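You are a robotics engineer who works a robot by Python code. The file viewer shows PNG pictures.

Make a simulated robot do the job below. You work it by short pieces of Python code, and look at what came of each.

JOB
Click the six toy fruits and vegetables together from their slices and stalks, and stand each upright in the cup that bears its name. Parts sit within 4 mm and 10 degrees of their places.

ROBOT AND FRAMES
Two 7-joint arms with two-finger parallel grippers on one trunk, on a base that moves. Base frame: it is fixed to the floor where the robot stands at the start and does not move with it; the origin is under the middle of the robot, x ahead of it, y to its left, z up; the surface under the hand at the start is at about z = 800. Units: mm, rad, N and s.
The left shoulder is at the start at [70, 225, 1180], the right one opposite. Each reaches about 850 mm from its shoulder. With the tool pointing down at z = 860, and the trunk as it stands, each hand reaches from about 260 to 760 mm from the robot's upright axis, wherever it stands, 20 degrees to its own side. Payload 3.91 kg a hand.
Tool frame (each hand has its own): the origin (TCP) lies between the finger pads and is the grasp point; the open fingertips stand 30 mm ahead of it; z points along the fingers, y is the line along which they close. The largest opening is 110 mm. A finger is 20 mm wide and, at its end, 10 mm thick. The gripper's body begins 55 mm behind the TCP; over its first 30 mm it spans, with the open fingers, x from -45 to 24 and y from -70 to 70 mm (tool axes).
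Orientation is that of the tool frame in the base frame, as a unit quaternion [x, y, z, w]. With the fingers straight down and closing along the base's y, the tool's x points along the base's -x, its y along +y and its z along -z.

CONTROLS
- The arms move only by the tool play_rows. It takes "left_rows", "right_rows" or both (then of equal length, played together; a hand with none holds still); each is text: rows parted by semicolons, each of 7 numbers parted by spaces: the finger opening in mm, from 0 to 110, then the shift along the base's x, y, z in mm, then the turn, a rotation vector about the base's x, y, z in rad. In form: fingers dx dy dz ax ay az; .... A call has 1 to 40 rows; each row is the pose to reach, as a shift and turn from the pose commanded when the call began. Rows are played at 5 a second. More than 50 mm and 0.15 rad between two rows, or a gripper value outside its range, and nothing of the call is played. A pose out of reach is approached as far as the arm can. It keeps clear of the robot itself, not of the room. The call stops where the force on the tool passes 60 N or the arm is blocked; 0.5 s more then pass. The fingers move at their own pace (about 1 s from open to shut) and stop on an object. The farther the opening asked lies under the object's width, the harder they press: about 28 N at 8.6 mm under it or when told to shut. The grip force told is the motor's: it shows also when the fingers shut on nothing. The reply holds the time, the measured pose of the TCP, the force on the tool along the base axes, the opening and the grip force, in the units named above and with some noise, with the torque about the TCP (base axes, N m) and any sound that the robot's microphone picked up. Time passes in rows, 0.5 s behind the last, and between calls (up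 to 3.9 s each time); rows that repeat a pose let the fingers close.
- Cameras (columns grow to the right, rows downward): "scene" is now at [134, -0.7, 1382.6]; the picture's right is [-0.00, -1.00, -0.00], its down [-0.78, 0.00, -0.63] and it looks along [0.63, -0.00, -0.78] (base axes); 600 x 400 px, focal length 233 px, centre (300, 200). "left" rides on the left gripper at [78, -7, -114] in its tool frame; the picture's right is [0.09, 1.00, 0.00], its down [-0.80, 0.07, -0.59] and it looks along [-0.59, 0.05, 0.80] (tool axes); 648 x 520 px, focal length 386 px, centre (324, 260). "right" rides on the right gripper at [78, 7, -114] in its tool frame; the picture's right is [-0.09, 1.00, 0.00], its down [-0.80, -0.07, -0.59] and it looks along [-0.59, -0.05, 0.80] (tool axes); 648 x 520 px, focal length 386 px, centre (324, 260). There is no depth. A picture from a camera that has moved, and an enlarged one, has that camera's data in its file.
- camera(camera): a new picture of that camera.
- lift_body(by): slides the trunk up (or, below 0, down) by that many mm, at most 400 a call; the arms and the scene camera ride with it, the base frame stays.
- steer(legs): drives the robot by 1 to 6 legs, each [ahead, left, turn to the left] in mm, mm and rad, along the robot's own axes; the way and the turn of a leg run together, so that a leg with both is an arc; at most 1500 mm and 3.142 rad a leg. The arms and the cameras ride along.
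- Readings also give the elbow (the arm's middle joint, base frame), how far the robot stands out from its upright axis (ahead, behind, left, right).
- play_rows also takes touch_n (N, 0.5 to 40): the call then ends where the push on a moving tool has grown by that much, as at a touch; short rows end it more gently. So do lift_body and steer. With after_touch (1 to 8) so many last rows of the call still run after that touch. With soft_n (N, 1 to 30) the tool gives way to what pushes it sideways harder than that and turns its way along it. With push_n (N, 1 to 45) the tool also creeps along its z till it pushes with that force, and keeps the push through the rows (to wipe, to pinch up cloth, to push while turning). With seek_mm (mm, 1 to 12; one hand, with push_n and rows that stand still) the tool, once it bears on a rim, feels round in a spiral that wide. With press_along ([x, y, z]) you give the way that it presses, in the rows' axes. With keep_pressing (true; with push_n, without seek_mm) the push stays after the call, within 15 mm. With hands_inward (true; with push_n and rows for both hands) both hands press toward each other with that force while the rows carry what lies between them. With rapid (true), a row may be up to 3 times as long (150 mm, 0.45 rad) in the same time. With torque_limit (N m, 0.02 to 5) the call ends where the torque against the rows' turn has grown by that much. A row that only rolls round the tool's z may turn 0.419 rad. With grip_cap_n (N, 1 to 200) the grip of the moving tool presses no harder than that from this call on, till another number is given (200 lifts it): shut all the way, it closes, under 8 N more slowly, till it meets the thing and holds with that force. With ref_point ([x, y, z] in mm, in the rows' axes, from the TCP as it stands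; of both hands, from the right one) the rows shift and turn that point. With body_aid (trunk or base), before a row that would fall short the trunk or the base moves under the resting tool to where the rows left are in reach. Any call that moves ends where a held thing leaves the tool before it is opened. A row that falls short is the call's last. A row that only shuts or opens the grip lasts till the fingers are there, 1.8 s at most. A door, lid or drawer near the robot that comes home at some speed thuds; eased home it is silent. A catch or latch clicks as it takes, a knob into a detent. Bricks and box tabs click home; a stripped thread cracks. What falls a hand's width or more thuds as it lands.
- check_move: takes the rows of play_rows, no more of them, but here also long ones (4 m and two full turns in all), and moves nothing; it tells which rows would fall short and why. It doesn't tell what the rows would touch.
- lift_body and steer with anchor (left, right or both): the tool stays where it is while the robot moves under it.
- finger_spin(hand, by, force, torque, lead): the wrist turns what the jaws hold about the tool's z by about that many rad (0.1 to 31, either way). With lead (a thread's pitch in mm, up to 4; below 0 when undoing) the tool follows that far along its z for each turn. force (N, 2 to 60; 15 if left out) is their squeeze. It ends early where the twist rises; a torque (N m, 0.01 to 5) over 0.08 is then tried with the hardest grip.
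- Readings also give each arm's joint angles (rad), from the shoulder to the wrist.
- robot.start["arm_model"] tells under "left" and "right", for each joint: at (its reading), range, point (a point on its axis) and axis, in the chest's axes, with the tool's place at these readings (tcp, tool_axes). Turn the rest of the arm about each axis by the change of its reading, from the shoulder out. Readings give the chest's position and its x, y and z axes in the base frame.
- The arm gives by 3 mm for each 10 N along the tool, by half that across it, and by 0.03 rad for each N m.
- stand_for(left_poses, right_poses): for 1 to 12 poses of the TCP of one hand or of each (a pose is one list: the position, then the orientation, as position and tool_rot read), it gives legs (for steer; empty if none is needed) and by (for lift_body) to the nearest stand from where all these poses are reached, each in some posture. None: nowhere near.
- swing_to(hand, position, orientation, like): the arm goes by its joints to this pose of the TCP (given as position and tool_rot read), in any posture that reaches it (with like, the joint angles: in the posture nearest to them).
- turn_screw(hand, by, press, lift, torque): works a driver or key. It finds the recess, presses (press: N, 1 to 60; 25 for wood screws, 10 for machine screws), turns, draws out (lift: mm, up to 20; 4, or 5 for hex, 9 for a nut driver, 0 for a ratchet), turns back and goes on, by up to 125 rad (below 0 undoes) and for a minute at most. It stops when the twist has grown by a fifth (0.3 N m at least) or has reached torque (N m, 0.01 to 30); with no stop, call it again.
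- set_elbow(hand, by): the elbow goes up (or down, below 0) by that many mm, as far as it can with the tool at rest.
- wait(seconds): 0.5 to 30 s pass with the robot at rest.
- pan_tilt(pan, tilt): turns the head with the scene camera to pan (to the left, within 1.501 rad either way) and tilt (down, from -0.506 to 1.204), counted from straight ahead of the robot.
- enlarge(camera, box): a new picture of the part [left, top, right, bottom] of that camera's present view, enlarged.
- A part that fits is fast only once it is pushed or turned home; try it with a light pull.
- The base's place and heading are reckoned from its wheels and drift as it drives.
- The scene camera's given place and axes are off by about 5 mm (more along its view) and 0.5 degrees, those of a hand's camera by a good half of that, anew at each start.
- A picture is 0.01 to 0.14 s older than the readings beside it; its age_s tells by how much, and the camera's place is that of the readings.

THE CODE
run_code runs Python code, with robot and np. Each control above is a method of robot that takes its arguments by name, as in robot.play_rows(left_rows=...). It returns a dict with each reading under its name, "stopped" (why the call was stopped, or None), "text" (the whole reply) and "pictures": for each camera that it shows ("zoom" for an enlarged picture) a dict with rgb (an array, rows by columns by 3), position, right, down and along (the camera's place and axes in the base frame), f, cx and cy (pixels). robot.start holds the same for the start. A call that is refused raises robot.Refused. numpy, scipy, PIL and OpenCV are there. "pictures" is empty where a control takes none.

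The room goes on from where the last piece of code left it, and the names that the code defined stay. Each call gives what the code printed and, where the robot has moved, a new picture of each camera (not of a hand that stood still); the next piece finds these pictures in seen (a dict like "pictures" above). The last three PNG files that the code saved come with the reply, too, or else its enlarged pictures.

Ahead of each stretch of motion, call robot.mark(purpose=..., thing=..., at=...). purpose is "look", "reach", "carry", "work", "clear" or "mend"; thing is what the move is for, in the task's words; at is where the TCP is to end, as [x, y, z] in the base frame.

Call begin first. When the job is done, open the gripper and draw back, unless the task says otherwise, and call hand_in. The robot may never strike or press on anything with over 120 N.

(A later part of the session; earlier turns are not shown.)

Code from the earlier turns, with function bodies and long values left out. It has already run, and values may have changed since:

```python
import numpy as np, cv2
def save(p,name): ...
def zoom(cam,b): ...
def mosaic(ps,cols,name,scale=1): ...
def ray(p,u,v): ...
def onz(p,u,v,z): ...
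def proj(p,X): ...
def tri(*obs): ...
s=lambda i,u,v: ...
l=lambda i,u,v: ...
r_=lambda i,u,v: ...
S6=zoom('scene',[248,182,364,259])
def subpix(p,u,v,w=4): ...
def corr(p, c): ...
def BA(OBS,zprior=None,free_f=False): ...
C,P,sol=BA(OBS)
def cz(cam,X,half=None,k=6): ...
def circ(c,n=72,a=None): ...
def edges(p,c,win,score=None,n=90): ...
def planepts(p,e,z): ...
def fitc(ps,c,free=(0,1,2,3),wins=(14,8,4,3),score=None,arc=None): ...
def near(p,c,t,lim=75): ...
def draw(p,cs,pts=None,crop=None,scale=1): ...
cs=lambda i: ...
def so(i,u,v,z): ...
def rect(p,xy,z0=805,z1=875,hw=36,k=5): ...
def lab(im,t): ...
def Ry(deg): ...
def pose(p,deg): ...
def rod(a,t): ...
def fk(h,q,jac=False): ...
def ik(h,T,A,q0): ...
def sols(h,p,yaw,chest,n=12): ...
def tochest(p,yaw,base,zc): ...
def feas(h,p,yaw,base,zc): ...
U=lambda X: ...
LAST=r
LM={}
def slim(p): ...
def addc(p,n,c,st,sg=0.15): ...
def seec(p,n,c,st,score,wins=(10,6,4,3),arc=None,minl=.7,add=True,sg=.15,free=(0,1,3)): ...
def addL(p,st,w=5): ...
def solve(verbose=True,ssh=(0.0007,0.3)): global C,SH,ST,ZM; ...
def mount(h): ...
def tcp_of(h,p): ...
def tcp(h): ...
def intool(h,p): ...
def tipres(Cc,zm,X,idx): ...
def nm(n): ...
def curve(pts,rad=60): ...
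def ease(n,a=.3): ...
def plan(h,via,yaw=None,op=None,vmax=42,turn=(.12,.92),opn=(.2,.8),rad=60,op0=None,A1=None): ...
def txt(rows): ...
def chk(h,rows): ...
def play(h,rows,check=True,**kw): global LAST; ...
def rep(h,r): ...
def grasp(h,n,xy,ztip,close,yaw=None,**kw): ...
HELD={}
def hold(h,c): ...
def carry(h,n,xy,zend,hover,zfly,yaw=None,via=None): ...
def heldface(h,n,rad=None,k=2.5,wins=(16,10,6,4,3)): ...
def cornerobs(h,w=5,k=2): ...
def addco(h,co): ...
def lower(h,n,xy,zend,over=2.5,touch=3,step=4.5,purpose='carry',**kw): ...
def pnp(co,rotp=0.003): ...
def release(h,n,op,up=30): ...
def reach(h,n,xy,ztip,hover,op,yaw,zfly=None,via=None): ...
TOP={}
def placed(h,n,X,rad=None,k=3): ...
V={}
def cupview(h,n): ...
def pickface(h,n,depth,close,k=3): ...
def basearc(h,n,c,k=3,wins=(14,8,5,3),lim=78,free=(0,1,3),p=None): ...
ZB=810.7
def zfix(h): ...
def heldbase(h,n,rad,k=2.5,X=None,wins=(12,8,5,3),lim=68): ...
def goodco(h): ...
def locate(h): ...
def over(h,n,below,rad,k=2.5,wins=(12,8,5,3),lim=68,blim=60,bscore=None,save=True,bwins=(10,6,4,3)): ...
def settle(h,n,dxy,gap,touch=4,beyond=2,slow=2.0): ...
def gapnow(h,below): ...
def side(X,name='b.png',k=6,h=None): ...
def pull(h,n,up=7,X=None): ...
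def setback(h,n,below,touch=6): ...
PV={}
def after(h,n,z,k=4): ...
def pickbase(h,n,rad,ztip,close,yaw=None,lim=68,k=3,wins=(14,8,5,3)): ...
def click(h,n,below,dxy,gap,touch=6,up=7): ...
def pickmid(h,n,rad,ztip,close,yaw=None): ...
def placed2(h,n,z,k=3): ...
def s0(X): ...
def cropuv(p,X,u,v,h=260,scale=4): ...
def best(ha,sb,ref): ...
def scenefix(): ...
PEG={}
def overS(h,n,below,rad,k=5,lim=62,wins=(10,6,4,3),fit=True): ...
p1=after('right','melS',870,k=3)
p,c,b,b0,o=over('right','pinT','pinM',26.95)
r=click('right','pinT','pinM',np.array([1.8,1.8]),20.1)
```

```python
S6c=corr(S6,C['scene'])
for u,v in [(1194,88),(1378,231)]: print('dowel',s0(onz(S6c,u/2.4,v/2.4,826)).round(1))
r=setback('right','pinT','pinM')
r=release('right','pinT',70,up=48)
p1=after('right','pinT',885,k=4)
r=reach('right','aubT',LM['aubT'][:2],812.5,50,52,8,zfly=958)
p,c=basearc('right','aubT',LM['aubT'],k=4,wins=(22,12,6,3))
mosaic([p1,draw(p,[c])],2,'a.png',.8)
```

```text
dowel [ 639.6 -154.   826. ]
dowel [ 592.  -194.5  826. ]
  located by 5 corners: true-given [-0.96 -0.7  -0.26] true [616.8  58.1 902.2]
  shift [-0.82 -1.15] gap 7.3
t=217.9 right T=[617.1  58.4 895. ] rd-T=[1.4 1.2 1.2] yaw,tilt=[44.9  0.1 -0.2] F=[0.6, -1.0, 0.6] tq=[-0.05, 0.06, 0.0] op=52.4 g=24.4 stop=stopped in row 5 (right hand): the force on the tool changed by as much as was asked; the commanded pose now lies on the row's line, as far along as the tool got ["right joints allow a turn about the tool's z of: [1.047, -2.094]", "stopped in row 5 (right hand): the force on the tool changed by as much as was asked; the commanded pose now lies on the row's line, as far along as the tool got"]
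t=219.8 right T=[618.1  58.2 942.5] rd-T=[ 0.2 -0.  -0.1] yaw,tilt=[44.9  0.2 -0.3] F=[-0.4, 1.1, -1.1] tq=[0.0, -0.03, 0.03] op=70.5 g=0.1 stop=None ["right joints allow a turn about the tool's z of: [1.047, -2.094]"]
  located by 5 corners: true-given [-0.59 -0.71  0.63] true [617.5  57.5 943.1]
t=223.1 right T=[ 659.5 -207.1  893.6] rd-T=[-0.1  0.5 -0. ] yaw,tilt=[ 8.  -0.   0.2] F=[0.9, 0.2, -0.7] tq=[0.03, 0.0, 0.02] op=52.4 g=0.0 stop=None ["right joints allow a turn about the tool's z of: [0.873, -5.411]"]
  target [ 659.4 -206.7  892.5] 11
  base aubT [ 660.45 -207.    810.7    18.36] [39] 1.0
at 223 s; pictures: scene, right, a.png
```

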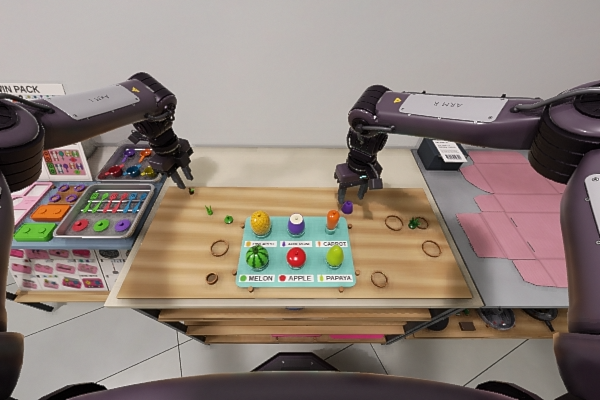

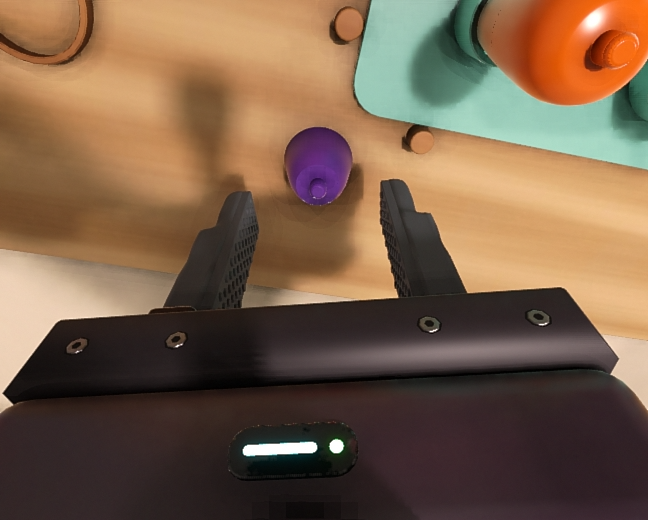

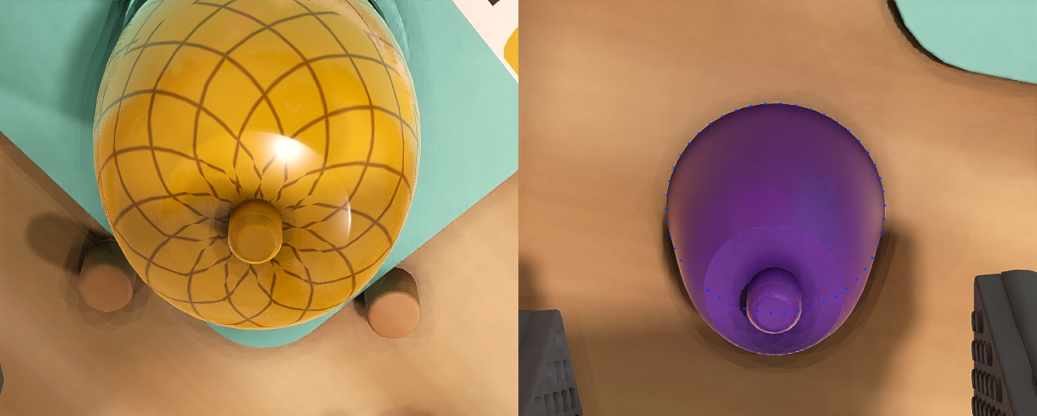

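```python
r=pickbase('right','aubT',18.35,812.4,27.5,k=4)
assert 32<r['right_opening']<37
r=carry('right','aubT',TOP['aubM'][:2],TOP['aubM'][2]+HELD['right'][2],20,960,yaw=38)
p,c,b,b0,o=over('right','aubT','aubM',18.35,k=3)
```

```text
located by 0 corners: true-given [0. 0. 0.] true [ 659.5 -207.1  893.6]
  base aubT [ 660.43 -207.    810.7    18.35] [39] 1.0
t=225.4 right T=[ 659.7 -206.5  842.4] rd-T=[-0.2 -0.2 -0.7] yaw,tilt=[ 7.9 -0.   0. ] F=[-0.6, 0.7, 3.5] tq=[-0.02, -0.03, 0.01] op=35.0 g=24.7 stop=None ["right joints allow a turn about the tool's z of: [0.873, -5.411]"]
  target [ 660.4 -207.   842.4]
  located by 0 corners: true-given [0. 0. 0.] true [ 659.7 -206.5  842.4]
  base aubT [ 660.13 -206.61  810.7    18.35] [34] 1.0
  base aubT [ 659.98 -206.61  811.09   18.35] [34] 1.0
  held [-0.45 -0.13 31.73] z free [-0.3  -0.11 31.34]
t=227.9 right T=[604.7 -42.8 924.8] rd-T=[-0.4  1.7 -0.2] yaw,tilt=[37.9 -0.1 -0.1] F=[-0.5, -0.2, -0.4] tq=[0.03, 0.03, 0.0] op=35.0 g=24.9 stop=None ["right joints allow a turn about the tool's z of: [0.873, -5.411]"]
  target [603.4 -40.  925. ] 11
  located by 9 corners: true-given [-1.19  0.52  0.21] true [603.5 -42.3 925. ]
  base aubT [603.9  -42.19 893.31  18.35] [33] 1.0
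  aubM right 1 [604.  -39.7 873.3  16.9] [30] 1.0
  in hand [-0.39 -0.15 31.73] was [-0.45 -0.13 31.73] | lower vs predicted [0.07 0.15] | held-lower [-0.06 -2.49 20.01]
at 228 s; pictures: scene, right, c.png, a.png
```

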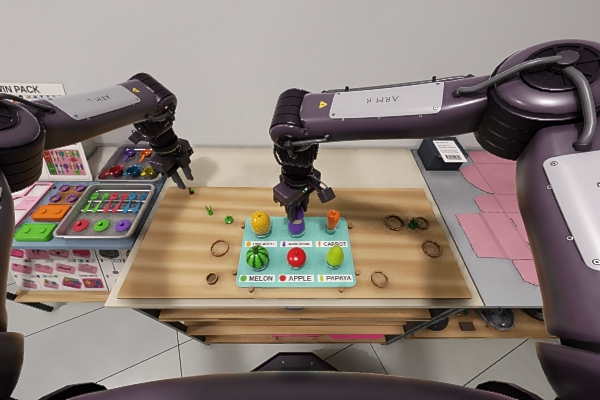

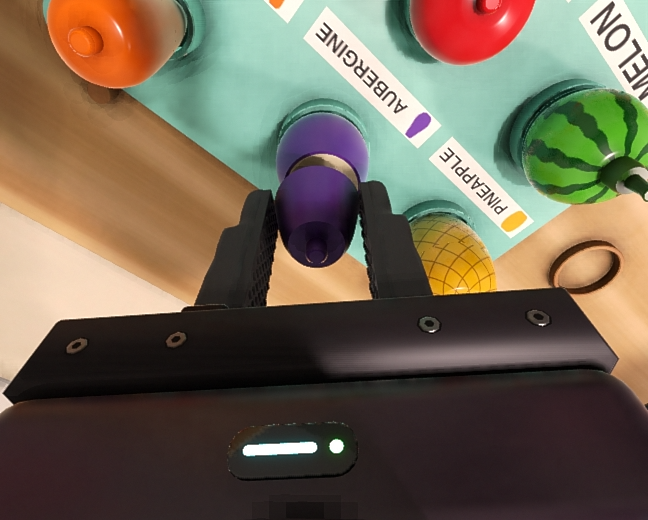

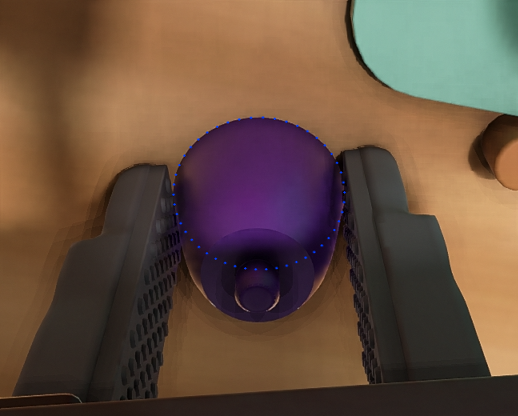

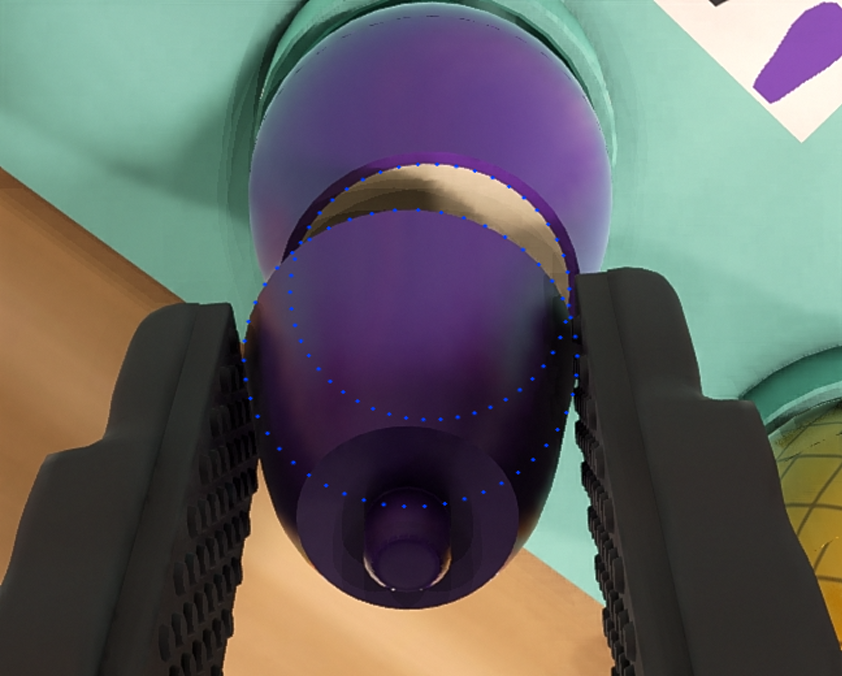

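```python
HELD['right']=o
r=click('right','aubT','aubM',(b-c)[:2]*.85,(c-b)[2])
```

```text
t=230.3 right T=[603.3 -38.1 906. ] rd-T=[ 1.3 -0.1 -0.9] yaw,tilt=[38.  -0.  -0.1] F=[0.0, -0.3, 0.2] tq=[0.01, -0.03, 0.04] op=35.0 g=25.0 stop=stopped in row 9 (right hand): the force on the tool changed by as much as was asked; the commanded pose now lies on the row's line, as far along as the tool got ["right joints allow a turn about the tool's z of: [0.873, -5.411]", 'heard: snap', "stopped in row 9 (right hand): the force on the tool changed by as much as was asked; the commanded pose now lies on the row's line, as far along as the tool got"]
  located by 9 corners: true-given [ 0.3  -1.11 -0.76] true [603.6 -39.2 905.2]
  held-lower [0.14 0.69 0.17]
t=231.0 right T=[604.1 -38.9 912.1] rd-T=[ 0.7  0.4 -0.5] yaw,tilt=[37.9 -0.1 -0.1] F=[0.0, -0.4, -0.2] tq=[-0.01, -0.02, 0.0] op=35.0 g=25.2 stop=None ["right joints allow a turn about the tool's z of: [0.873, -5.411]"]
at 231 s; pictures: scene, right, b.png
```

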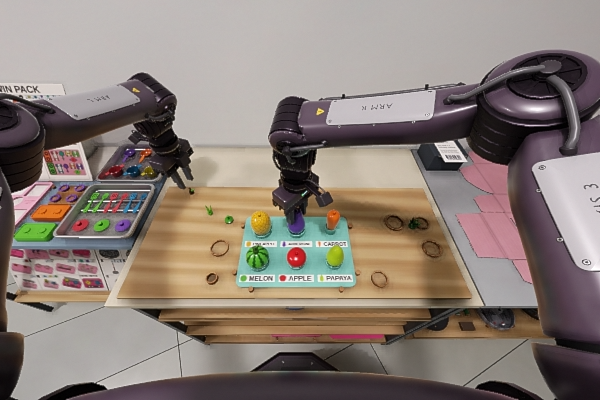

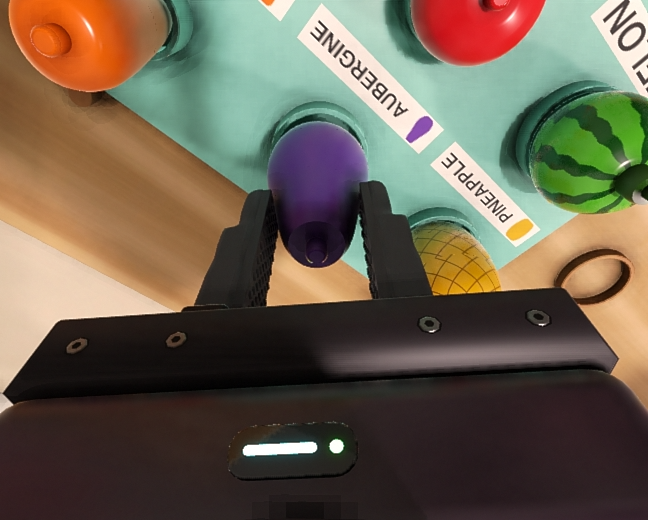

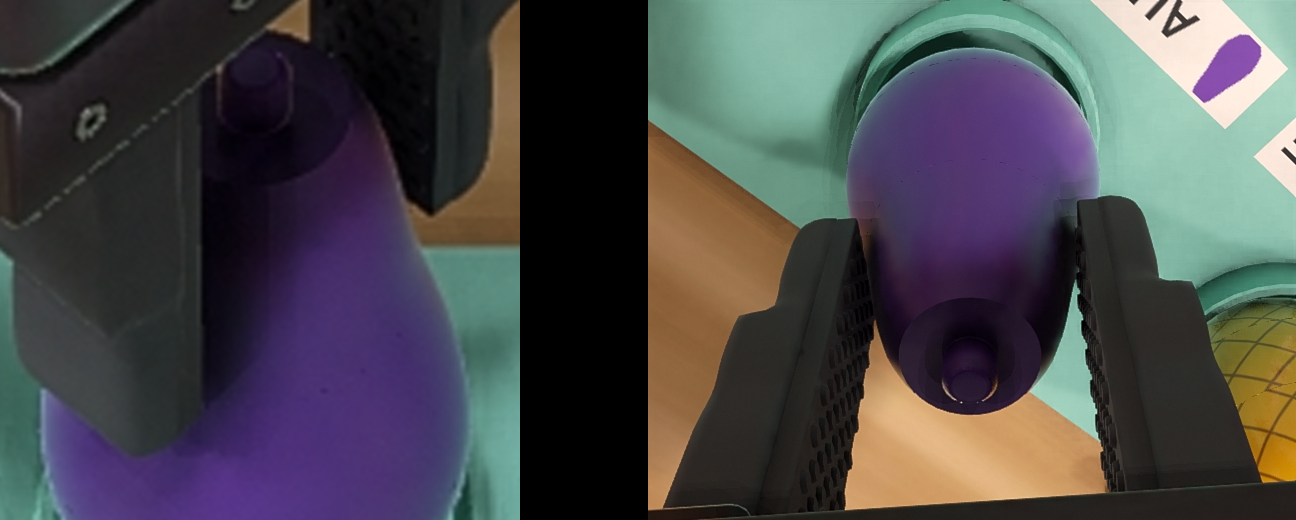

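```python
r=setback('right','aubT','aubM')
r=release('right','aubT',52,up=52)
p1=after('right','aubT',900,k=4)
sf=scenefix();sc=sf(cz('scene',np.array([580,-378,815.])))
fullR=corr(slim(V['pinS2']['raw'])|{'rgb':V['pinS2']['rgb']},C['right'])
R1=np.array([577,-416,816,21.5]);R2=np.array([590,-335,816,28.5]);LM['pinS']=np.array([574.4,-382,ZB,11])
mosaic([draw(sc,[R1,R2,LM['pinS']],scale=2.2)],1,'a.png');mosaic([p1,draw(fullR,[R1,R2,LM['pinS']])],2,'b.png')
```

```text
located by 9 corners: true-given [-0.29 -0.27 -0.5 ] true [603.8 -39.2 911.6]
  shift [-1.   -0.27] gap 6.5
t=232.6 right T=[603.8 -38.3 905.5] rd-T=[-0.  -0.2 -0.5] yaw,tilt=[37.9 -0.1 -0.1] F=[0.3, -0.2, 2.2] tq=[0.0, 0.0, 0.01] op=35.0 g=24.9 stop=stopped in row 5 (right hand): the force on the tool changed by as much as was asked; the commanded pose now lies on the row's line, as far along as the tool got ["right joints allow a turn about the tool's z of: [0.873, -5.411]", "stopped in row 5 (right hand): the force on the tool changed by as much as was asked; the commanded pose now lies on the row's line, as far along as the tool got"]
t=234.5 right T=[604.  -38.5 957. ] rd-T=[-0.5  1.3  0.7] yaw,tilt=[38.  -0.  -0.2] F=[-0.4, -0.3, -0.6] tq=[0.03, 0.01, 0.01] op=52.0 g=0.2 stop=None ["right joints allow a turn about the tool's z of: [0.873, -5.585]"]
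  located by 10 corners: true-given [-1.22 -0.17 -0.1 ] true [602.8 -38.7 956.9]
  scene located by 24 [-0.27  0.88  0.  ]
at 235 s; pictures: scene, right, a.png, b.png
```

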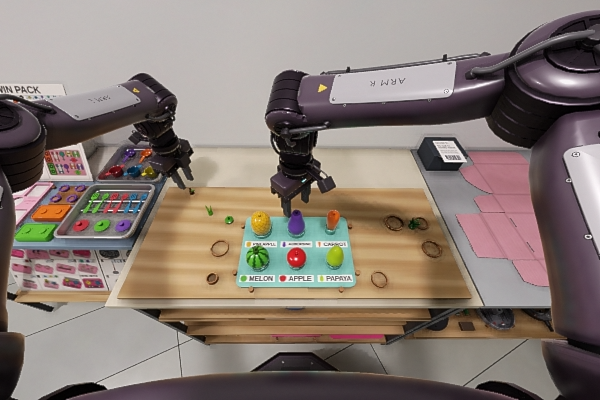

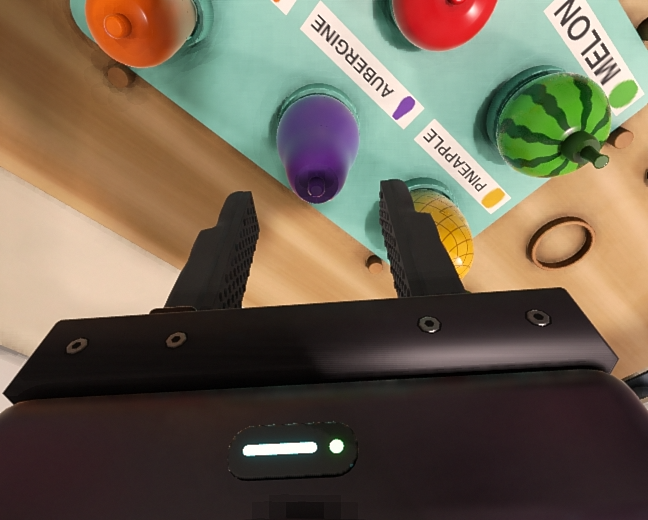

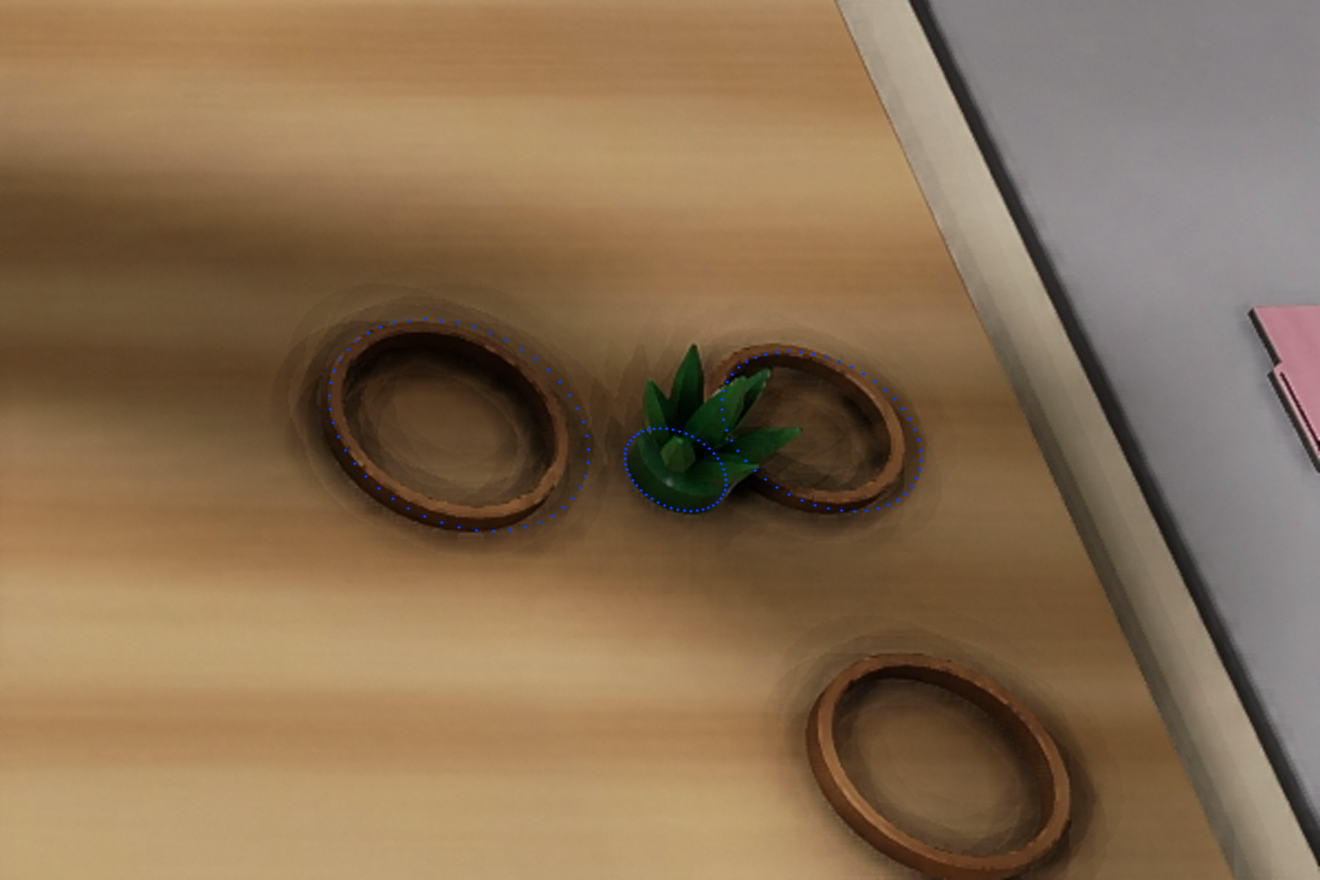

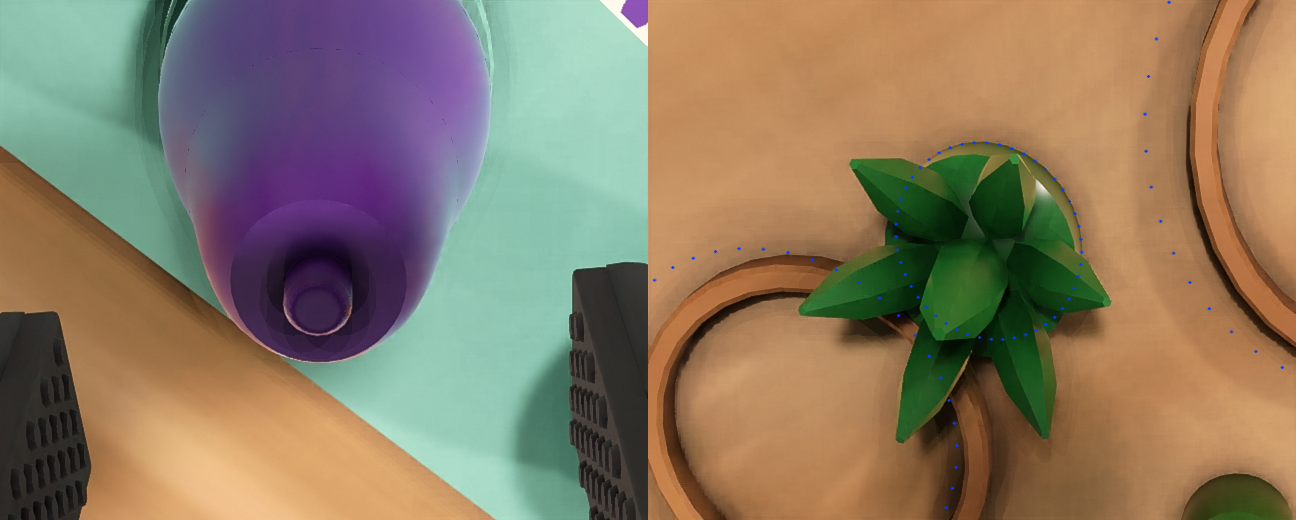

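```python
def c3(P_):
    P_=np.array(P_)[:,:2];A_=np.c_[2*P_,np.ones(len(P_))];s_=np.linalg.lstsq(A_,(P_**2).sum(1),rcond=None)[0];return np.r_[s_[:2],np.sqrt(s_[2]+s_[:2]@s_[:2])]
sb1=[onz(sc,u/2.2,v/2.2,816) for u,v in [(770,345),(850,372),(903,440),(880,495),(830,503),(722,365)]]
sb2=[onz(sc,u/2.2,v/2.2,816) for u,v in [(420,322),(330,395),(400,495),(490,518),(568,450),(520,360)]]
print(c3(sb1).round(1),c3(sb2).round(1))
h1=c3([onz(fullR,u-648,v,816) for u,v in [(700,287),(790,264),(988,470),(648,375),(950,372)]]);h2=c3([onz(fullR,u-648,v,816) for u,v in [(1195,130),(1212,260),(1280,333),(1222,0)]])
_,cS=basearc('right','pinS',LM['pinS'],p=fullR,free=(0,1,3),wins=(6,4,3),lim=50)
print(h1.round(1),h2.round(1),cS.round(1))
cen=LM['pinS'][:2];rings=[(c3(sb1)+h1)/2,c3(sb2)]
for ax in range(-10,40,5):
    e=np.array([np.cos(np.radians(ax)),np.sin(np.radians(ax))]);l_=np.array([-e[1],e[0]]);out=[]
    for lo in (10.5,14):
        pts=np.array([cen+sg*rr*e+ll*l_ for sg in(1,-1) for rr in np.linspace(lo,30.5,12) for ll in (-10,10)])
        out.append([round(float((np.linalg.norm(pts-R[:2],axis=1)-R[2]).min()),1) for R in rings])
    print(ax,out)
```

```text
[ 579.  -413.1   21.3] [ 591.5 -333.2   26.3]
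  base pinS [ 574.37 -381.97  810.7    11.07] [25] 1.0
[ 580.2 -413.7   21. ] [ 591.9 -333.9   25.6] [ 574.4 -382.   810.7   11.1]
-10 [[-1.1, 14.8], [-0.8, 15.1]]
-5 [[-0.1, 13.8], [0.6, 13.8]]
0 [[0.9, 12.5], [2.0, 12.5]]
5 [[2.1, 10.8], [3.5, 10.8]]
10 [[3.0, 8.8], [4.7, 8.8]]
15 [[1.8, 6.4], [3.2, 6.4]]
20 [[0.7, 3.8], [1.7, 3.8]]
25 [[-0.3, 1.2], [0.3, 1.2]]
30 [[-1.3, -1.1], [-1.1, -1.1]]
35 [[-2.4, -3.1], [-2.4, -3.1]]
at 235 s; pictures: none, as the robot has not moved
```

```python
r=reach('right','pinS',LM['pinS'][:2],814.3,48,42,103,zfly=960)
p,c=basearc('right','pinS',LM['pinS'],k=4,lim=60,wins=(16,10,6,3),free=(0,1))
T,A=tcp('right');pts=np.array([np.r_[c[:2],815]+A.apply([x,sg*y,0]) for sg in (1,-1) for x in (-10,10) for y in (11,16,21,31)])
mosaic([draw(p,[c],pts,scale=1.5)],1,'a.png')
```

```text
t=238.7 right T=[ 574.5 -381.6  891.4] rd-T=[ 0.1 -0.4 -0.5] yaw,tilt=[102.9  -0.    0.6] F=[0.4, -0.3, -0.1] tq=[-0.01, 0.01, -0.01] op=42.3 g=0.1 stop=None ["right joints allow a turn about the tool's z of: [2.793, -3.316]"]
  target [ 574.4 -382.   892.3] 15
  base pinS [ 574.67 -381.59  810.7    11.  ] [20] 0.85
at 239 s; pictures: scene, right, a.png
```

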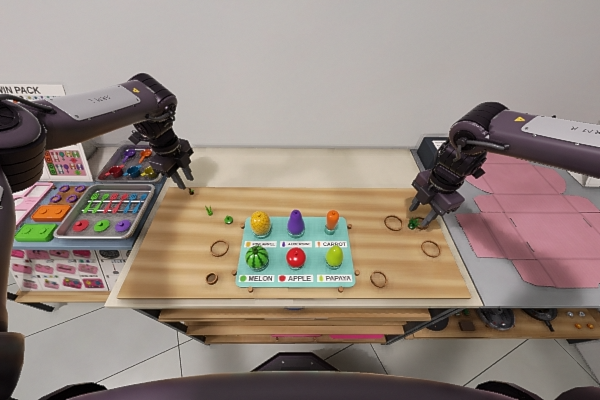

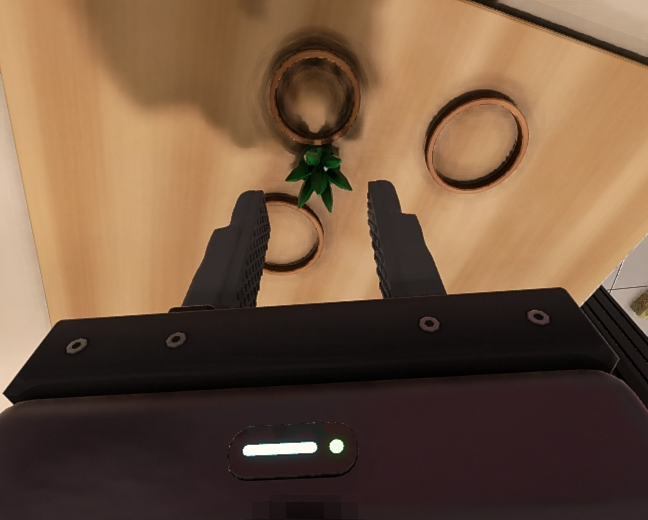

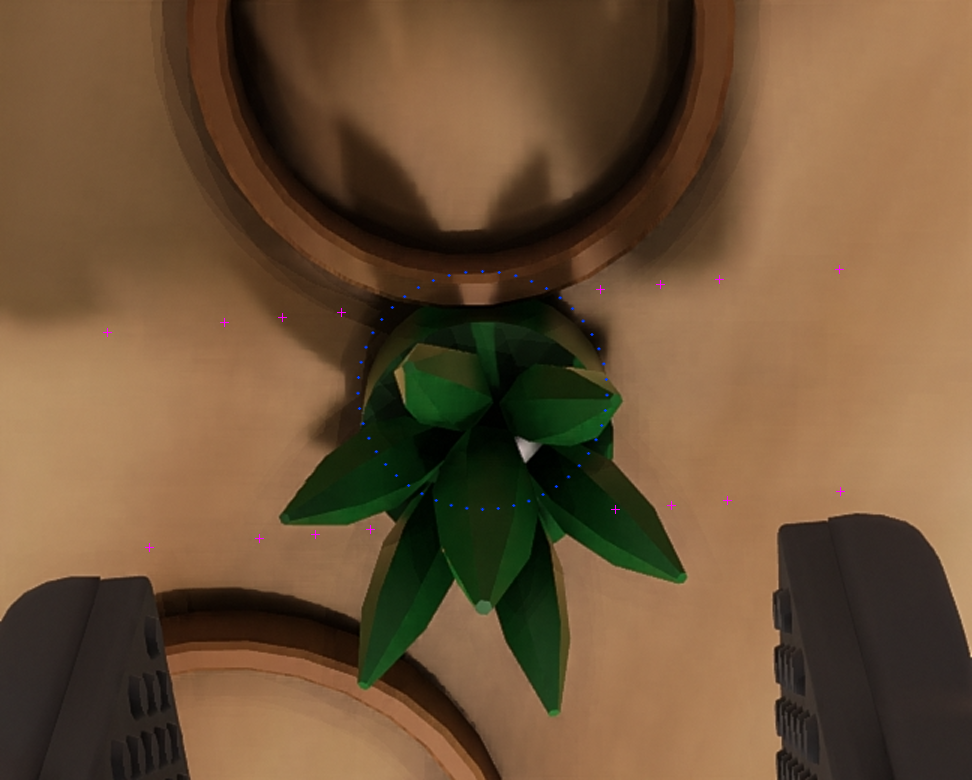

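```python
tips=np.array([onz(p,u/1.5,v/1.5,ZB+26.1) for u,v in [(284,519),(364,685),(554,712),(682,577),(617,400),(411,364)]]);ct=onz(p,484/1.5,607/1.5,ZB+35.3)
print(tips.mean(0).round(1),ct.round(1),np.linalg.norm(tips-tips.mean(0),axis=1).round(1))
xy=(tips.mean(0)[:2]+ct[:2]+c[:2])/3+A.apply([-1.5,0,0])[:2]
r=grasp('right','pinS',xy,814.3,13)
T,A=tcp('right');p=cz('right',np.r_[T[:2],ZB+12],k=4)
mosaic([draw(p,[np.r_[c[:2],ZB,11]],scale=1.5)],1,'a.png')
```

```text
[ 573.9 -379.6  836.8] [ 573.9 -379.1  846. ] [16.1 16.1 16.1 16.  16.  16.2]
t=240.6 right T=[ 573.7 -379.4  845.4] rd-T=[-1.   0.1  0. ] yaw,tilt=[102.7  -0.2  -0.4] F=[-0.4, -0.9, 0.6] tq=[0.0, 0.0, 0.01] op=30.0 g=28.0 stop=None ["right joints allow a turn about the tool's z of: [2.793, -3.316]"]
  target [ 573.8 -378.6  844.3]
at 241 s; pictures: scene, right, a.png
```

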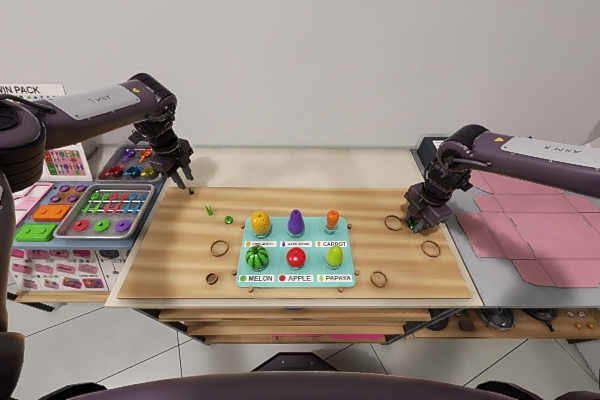

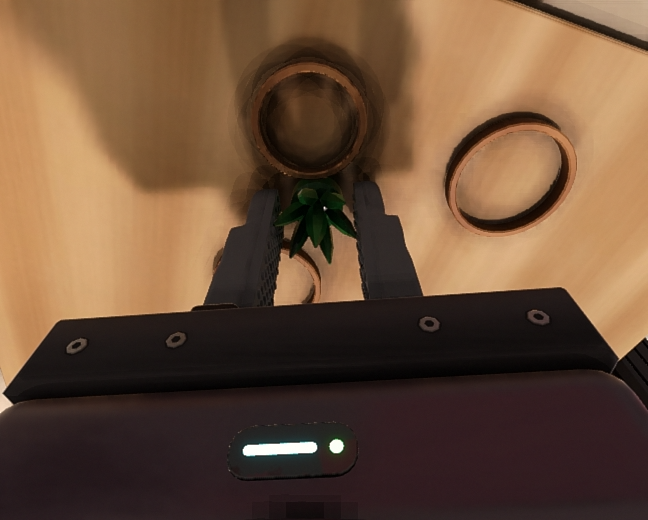

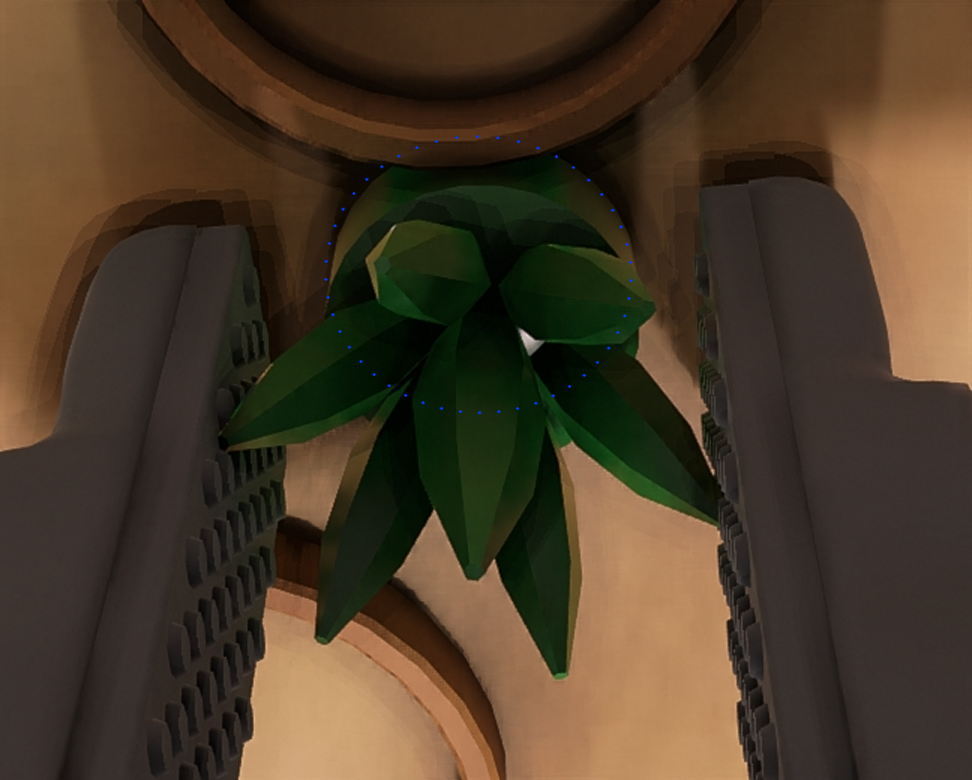

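```python
ct=onz(p,474/1.5,574/1.5,ZB+35.3);ct[2]=ZB;print(hold('right',ct).round(2),LAST['right_position'][2]-ZB)
sf=scenefix()
PG0=dict(pinT=np.r_[LM['cuppin'][:2],893],aubT=np.r_[LM['cupaub'][:2],910])
SP={n:sf(cz('scene',X)) for n,X in PG0.items()}
mosaic([draw(SP[n],[],crop=(PG0[n],160),scale=6) for n in PG0]+[draw(PV[n],[],crop=(PG0[n],160),scale=2) for n in PG0],4,'a.png')
```

```text
[ 0.27 -0.31 34.68] 34.69999999999993
  scene located by 23 [-0.17  0.92  0.  ]
at 241 s; pictures: a.png
```

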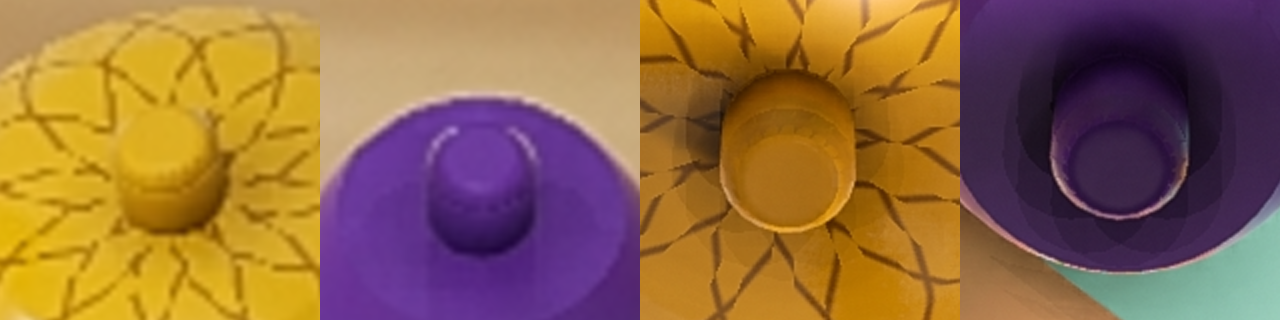

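```python
for k,(n,a,b) in enumerate([('pinT',(166,141),(788,176)),('aubT',(482,157),(1120,164))]):
    X,e=tri(cropuv(SP[n],PG0[n],a[0]-320*k,a[1],160,6),cropuv(PV[n],PG0[n],b[0]-320*k-640,b[1],160,2));PEG[n]=X;print(n,X,e,(X[:2]-LM['cup'+n[:3]][:2]).round(1))
    TOP[n]=np.r_[X[:2],X[2]-7,4.0]
r=carry('right','pinS',TOP['pinT'][:2],TOP['pinT'][2]+HELD['right'][2],28,968,yaw=55)
p,c,b,b0,o=overS('right','pinS','pinT',11.05,k=4,wins=(14,8,5,3))
```

```text
pinT [617.1  57.  894.8] [0.1, 0.1] [ 0.5 -0.5]
aubT [603.2 -39.5 910.5] [0.0, 0.0] [ 0.  -0.1]
t=245.0 right T=[616.1  59.2 951.2] rd-T=[-0.1  0.5 -0.2] yaw,tilt=[55.4  0.2  0.2] F=[0.3, 0.3, 0.5] tq=[0.0, -0.01, -0.01] op=30.0 g=28.1 stop=None ["right joints allow a turn about the tool's z of: [1.222, -1.92]"]
  target [617.   57.4 950.5] 19
  located by 3 corners: true-given [-0.37 -1.43 -0.97] true [615.7  57.8 950.3]
  base pinS [614.73  56.3  915.58  11.05] [31] 1.0
  peg [617.6  57.8 887.8   4. ] [28] 0.96 in hand [ 1.78 -0.14 34.68] was [ 0.27 -0.31 34.68] | peg vs predicted [0.45 0.84] | held-peg [-2.82 -1.54 27.78] held-predicted [-2.37 -0.7 ]
at 245 s; pictures: scene, right, a.png
```

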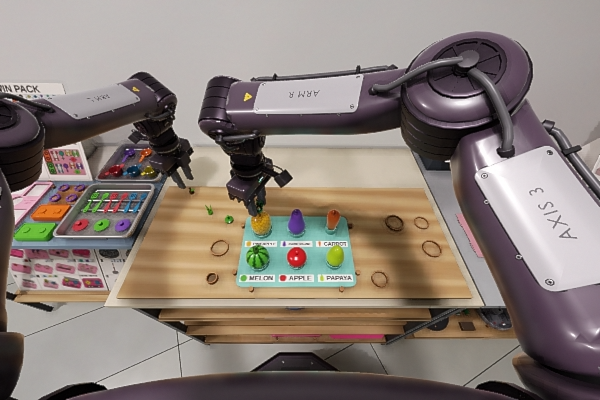

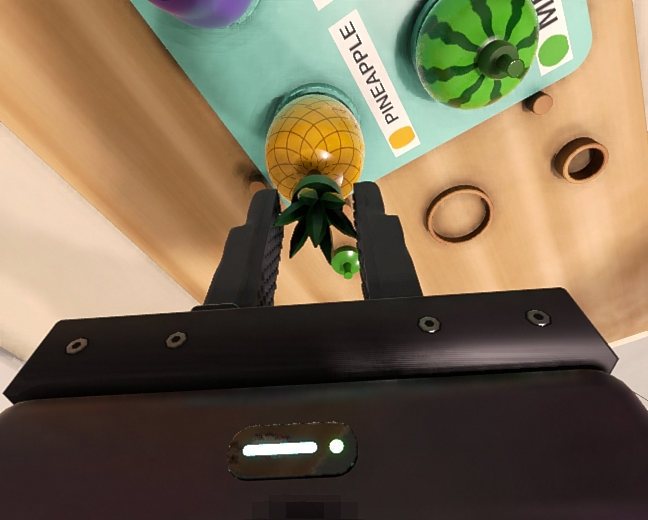

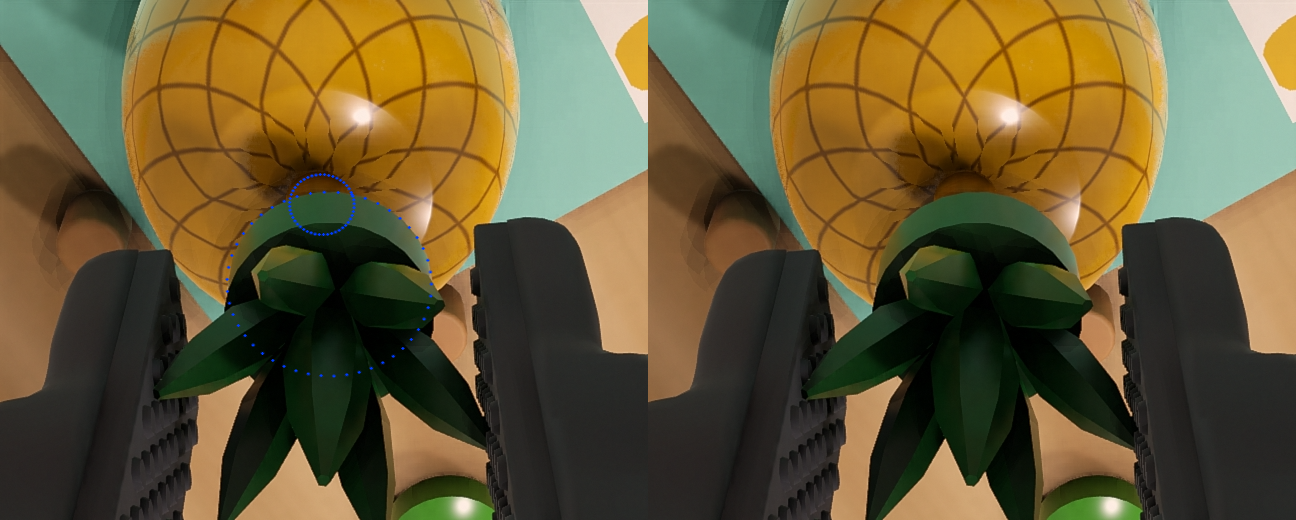

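```python
fix,T,A=locate('right');ct=onz(p,323,484,c[2]+35.3);print('tip now',A.inv().apply(ct-T).round(2))
sf=scenefix();X=c[:3]+[0,0,5];sc=sf(cz('scene',X));PH=p
mosaic([draw(sc,[],crop=(X,330),scale=5),draw(sc,[c,TOP['pinT']],pts=np.array([PEG['pinT'],c[:3]+[0,0,35.3]]),crop=(X,330),scale=5)],2,'a.png')
```

```text
located by 3 corners: true-given [-0.37 -1.42 -1.01] true [615.7  57.8 950.2]
tip now [ 0.34 -0.43 -0.66]
  scene located by 23 [-0.21  0.97  0.  ]
at 245 s; pictures: a.png
```

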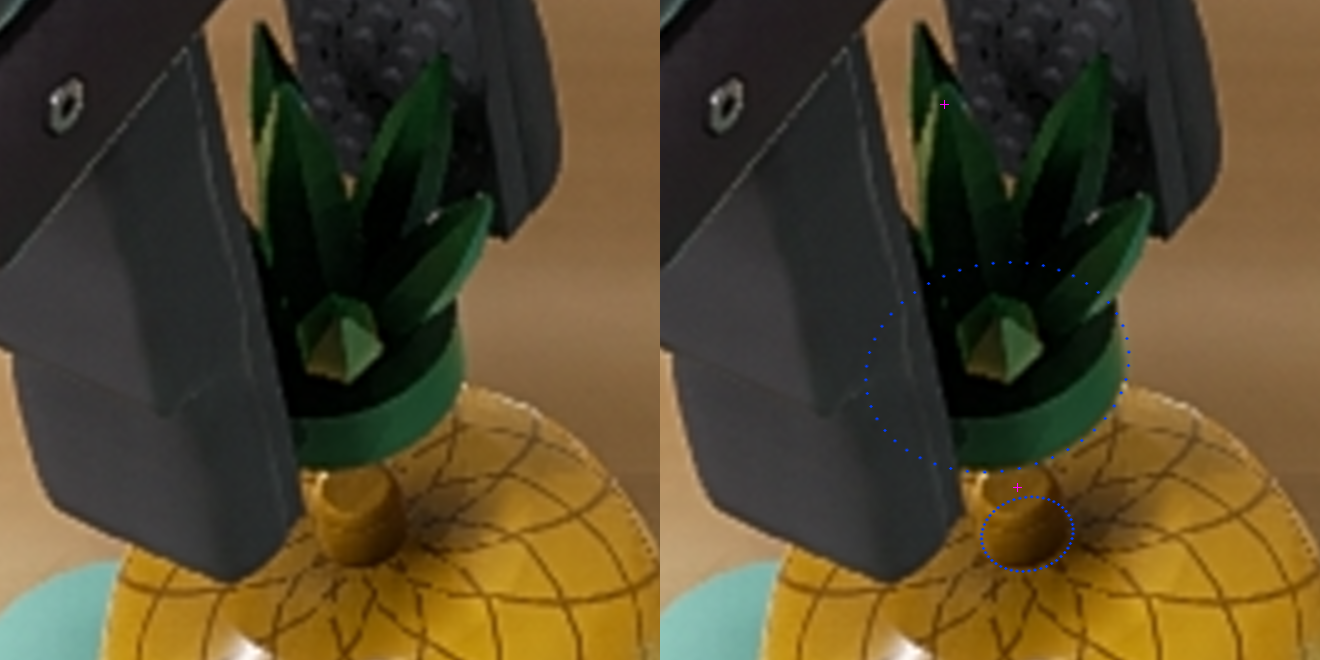

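```python
Xt,e=tri((PH,323,484),cropuv(sc,X,285,86,330,5));print('tip',Xt,e,(Xt-c[:3]).round(1))
cs_,i=fitc([sc],c,free=(0,1),wins=(3,2),arc=lambda p,c,t:(np.cos(t-np.radians(225))>np.cos(np.radians(42))));print('collar by scene',cs_.round(1),i['n'],i['inl'])
assert np.linalg.norm((Xt-c[:3])[:2])<1.6
HELD['right']=np.array([1.6,-.15,34.5])
r=click('right','pinS','pinT',np.array([2.3,.85]),27.9,touch=5,up=6)
```

```text
tip [614.7  56.  953.3] [0.1, 0.1] [-0.  -0.3 37.7]
collar by scene [614.8  56.6 915.6  11. ] [21] 1.0
t=247.7 right T=[620.9  58.7 922.9] rd-T=[-0.3  1.  -0.1] yaw,tilt=[55.3  0.1  0.1] F=[0.0, -0.1, 0.2] tq=[0.01, 0.0, 0.02] op=29.9 g=28.2 stop=stopped in row 11 (right hand): the force on the tool changed by as much as was asked; the commanded pose now lies on the row's line, as far along as the tool got ["right joints allow a turn about the tool's z of: [1.222, -1.745]", 'heard: snap', "stopped in row 11 (right hand): the force on the tool changed by as much as was asked; the commanded pose now lies on the row's line, as far along as the tool got"]
  located by 3 corners: true-given [-1.62  0.   -0.17] true [619.2  58.7 922.7]
  held-lower [1.28 0.37 0.44]
t=248.9 right T=[618.4  57.8 928.6] rd-T=[ 0.6 -0.2  0.2] yaw,tilt=[55.4  0.1  0.1] F=[-0.2, -0.6, -0.9] tq=[0.03, 0.01, 0.0] op=29.9 g=28.4 stop=None ["right joints allow a turn about the tool's z of: [1.222, -1.92]"]
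at 249 s; pictures: scene, right, b.png
```

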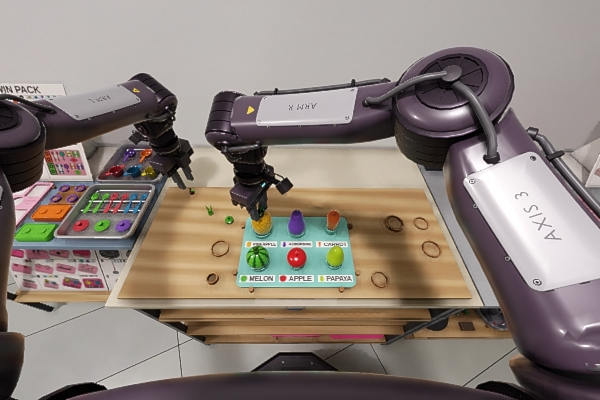

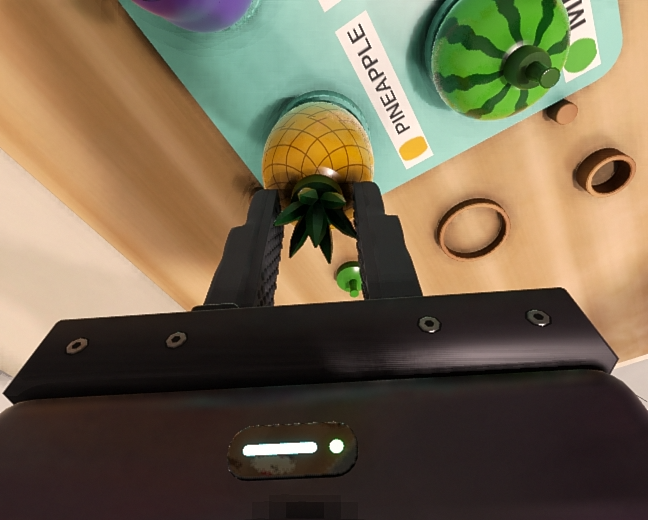

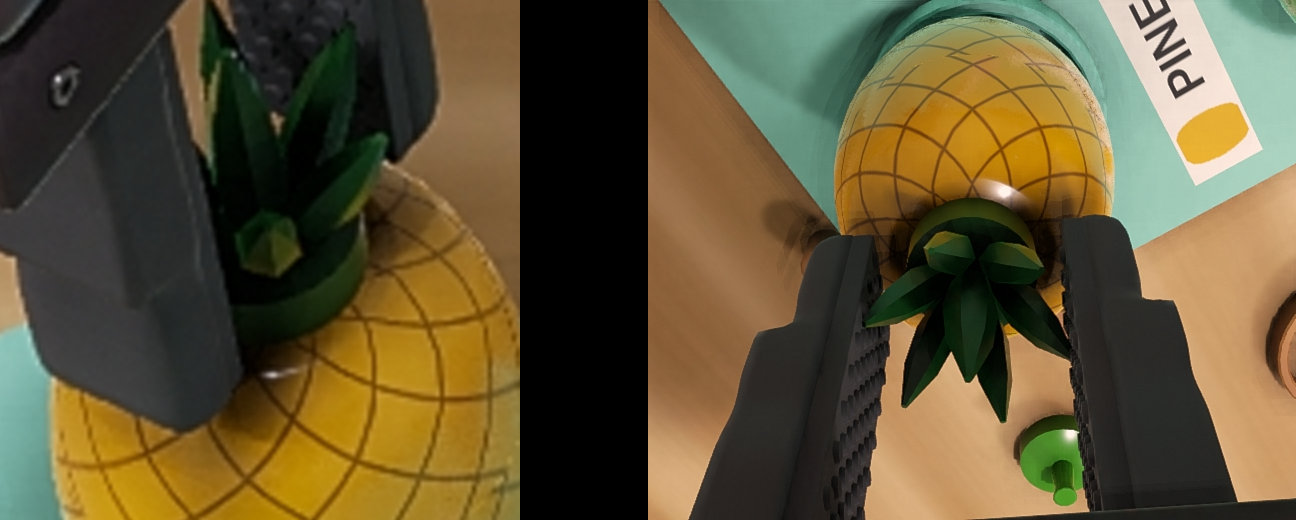

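```python
r=setback('right','pinS','pinT',touch=4)
T,A=tcp('right');park=np.array([500,-310,1020.])
robot.mark(purpose='clear',thing=nm('pinS'),at=[float(v) for v in park])
OP=48
rows=plan('right',[T+[0,0,85],park],yaw=20,op=70,op0=OP,rad=35,opn=(.3,.9),turn=(.25,.95))
r=play('right',np.r_[[[OP,0,0,0,0,0,0]],rows])
T,A=tcp('left');p,c=basearc('left','appS',LM['appS'],k=6,lim=85,wins=(25,14,8,4,3),free=(0,1))
mosaic([cz('scene',np.array([560,0,860.]),k=5),draw(p,[c])],2,'a.png')
```

```text
located by 6 corners: true-given [ 0.27 -1.34 -0.09] true [618.6  56.4 928.5]
  shift [-1.13  2.48] gap 6.2
t=250.4 right T=[618.   59.1 923.7] rd-T=[ 1.   1.8 -0.8] yaw,tilt=[55.4  0.1  0.1] F=[0.6, 0.8, -0.6] tq=[0.01, 0.01, -0.02] op=29.8 g=27.9 stop=stopped in row 5 (right hand): the force on the tool changed by as much as was asked; the commanded pose now lies on the row's line, as far along as the tool got ["right joints allow a turn about the tool's z of: [1.222, -1.92]", "stopped in row 5 (right hand): the force on the tool changed by as much as was asked; the commanded pose now lies on the row's line, as far along as the tool got"]
t=255.4 right T=[ 499.6 -308.7 1018.1] rd-T=[ 1.7 -0.7  0.6] yaw,tilt=[20.1 -0.2  0.2] F=[0.3, -0.1, 0.7] tq=[-0.01, -0.02, 0.04] op=69.9 g=0.1 stop=None ["right joints allow a turn about the tool's z of: [0.873, -5.061]"]
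  base appS [794.   278.78 810.7    7.4 ] [39] 1.0
at 255 s; pictures: scene, right, a.png
```

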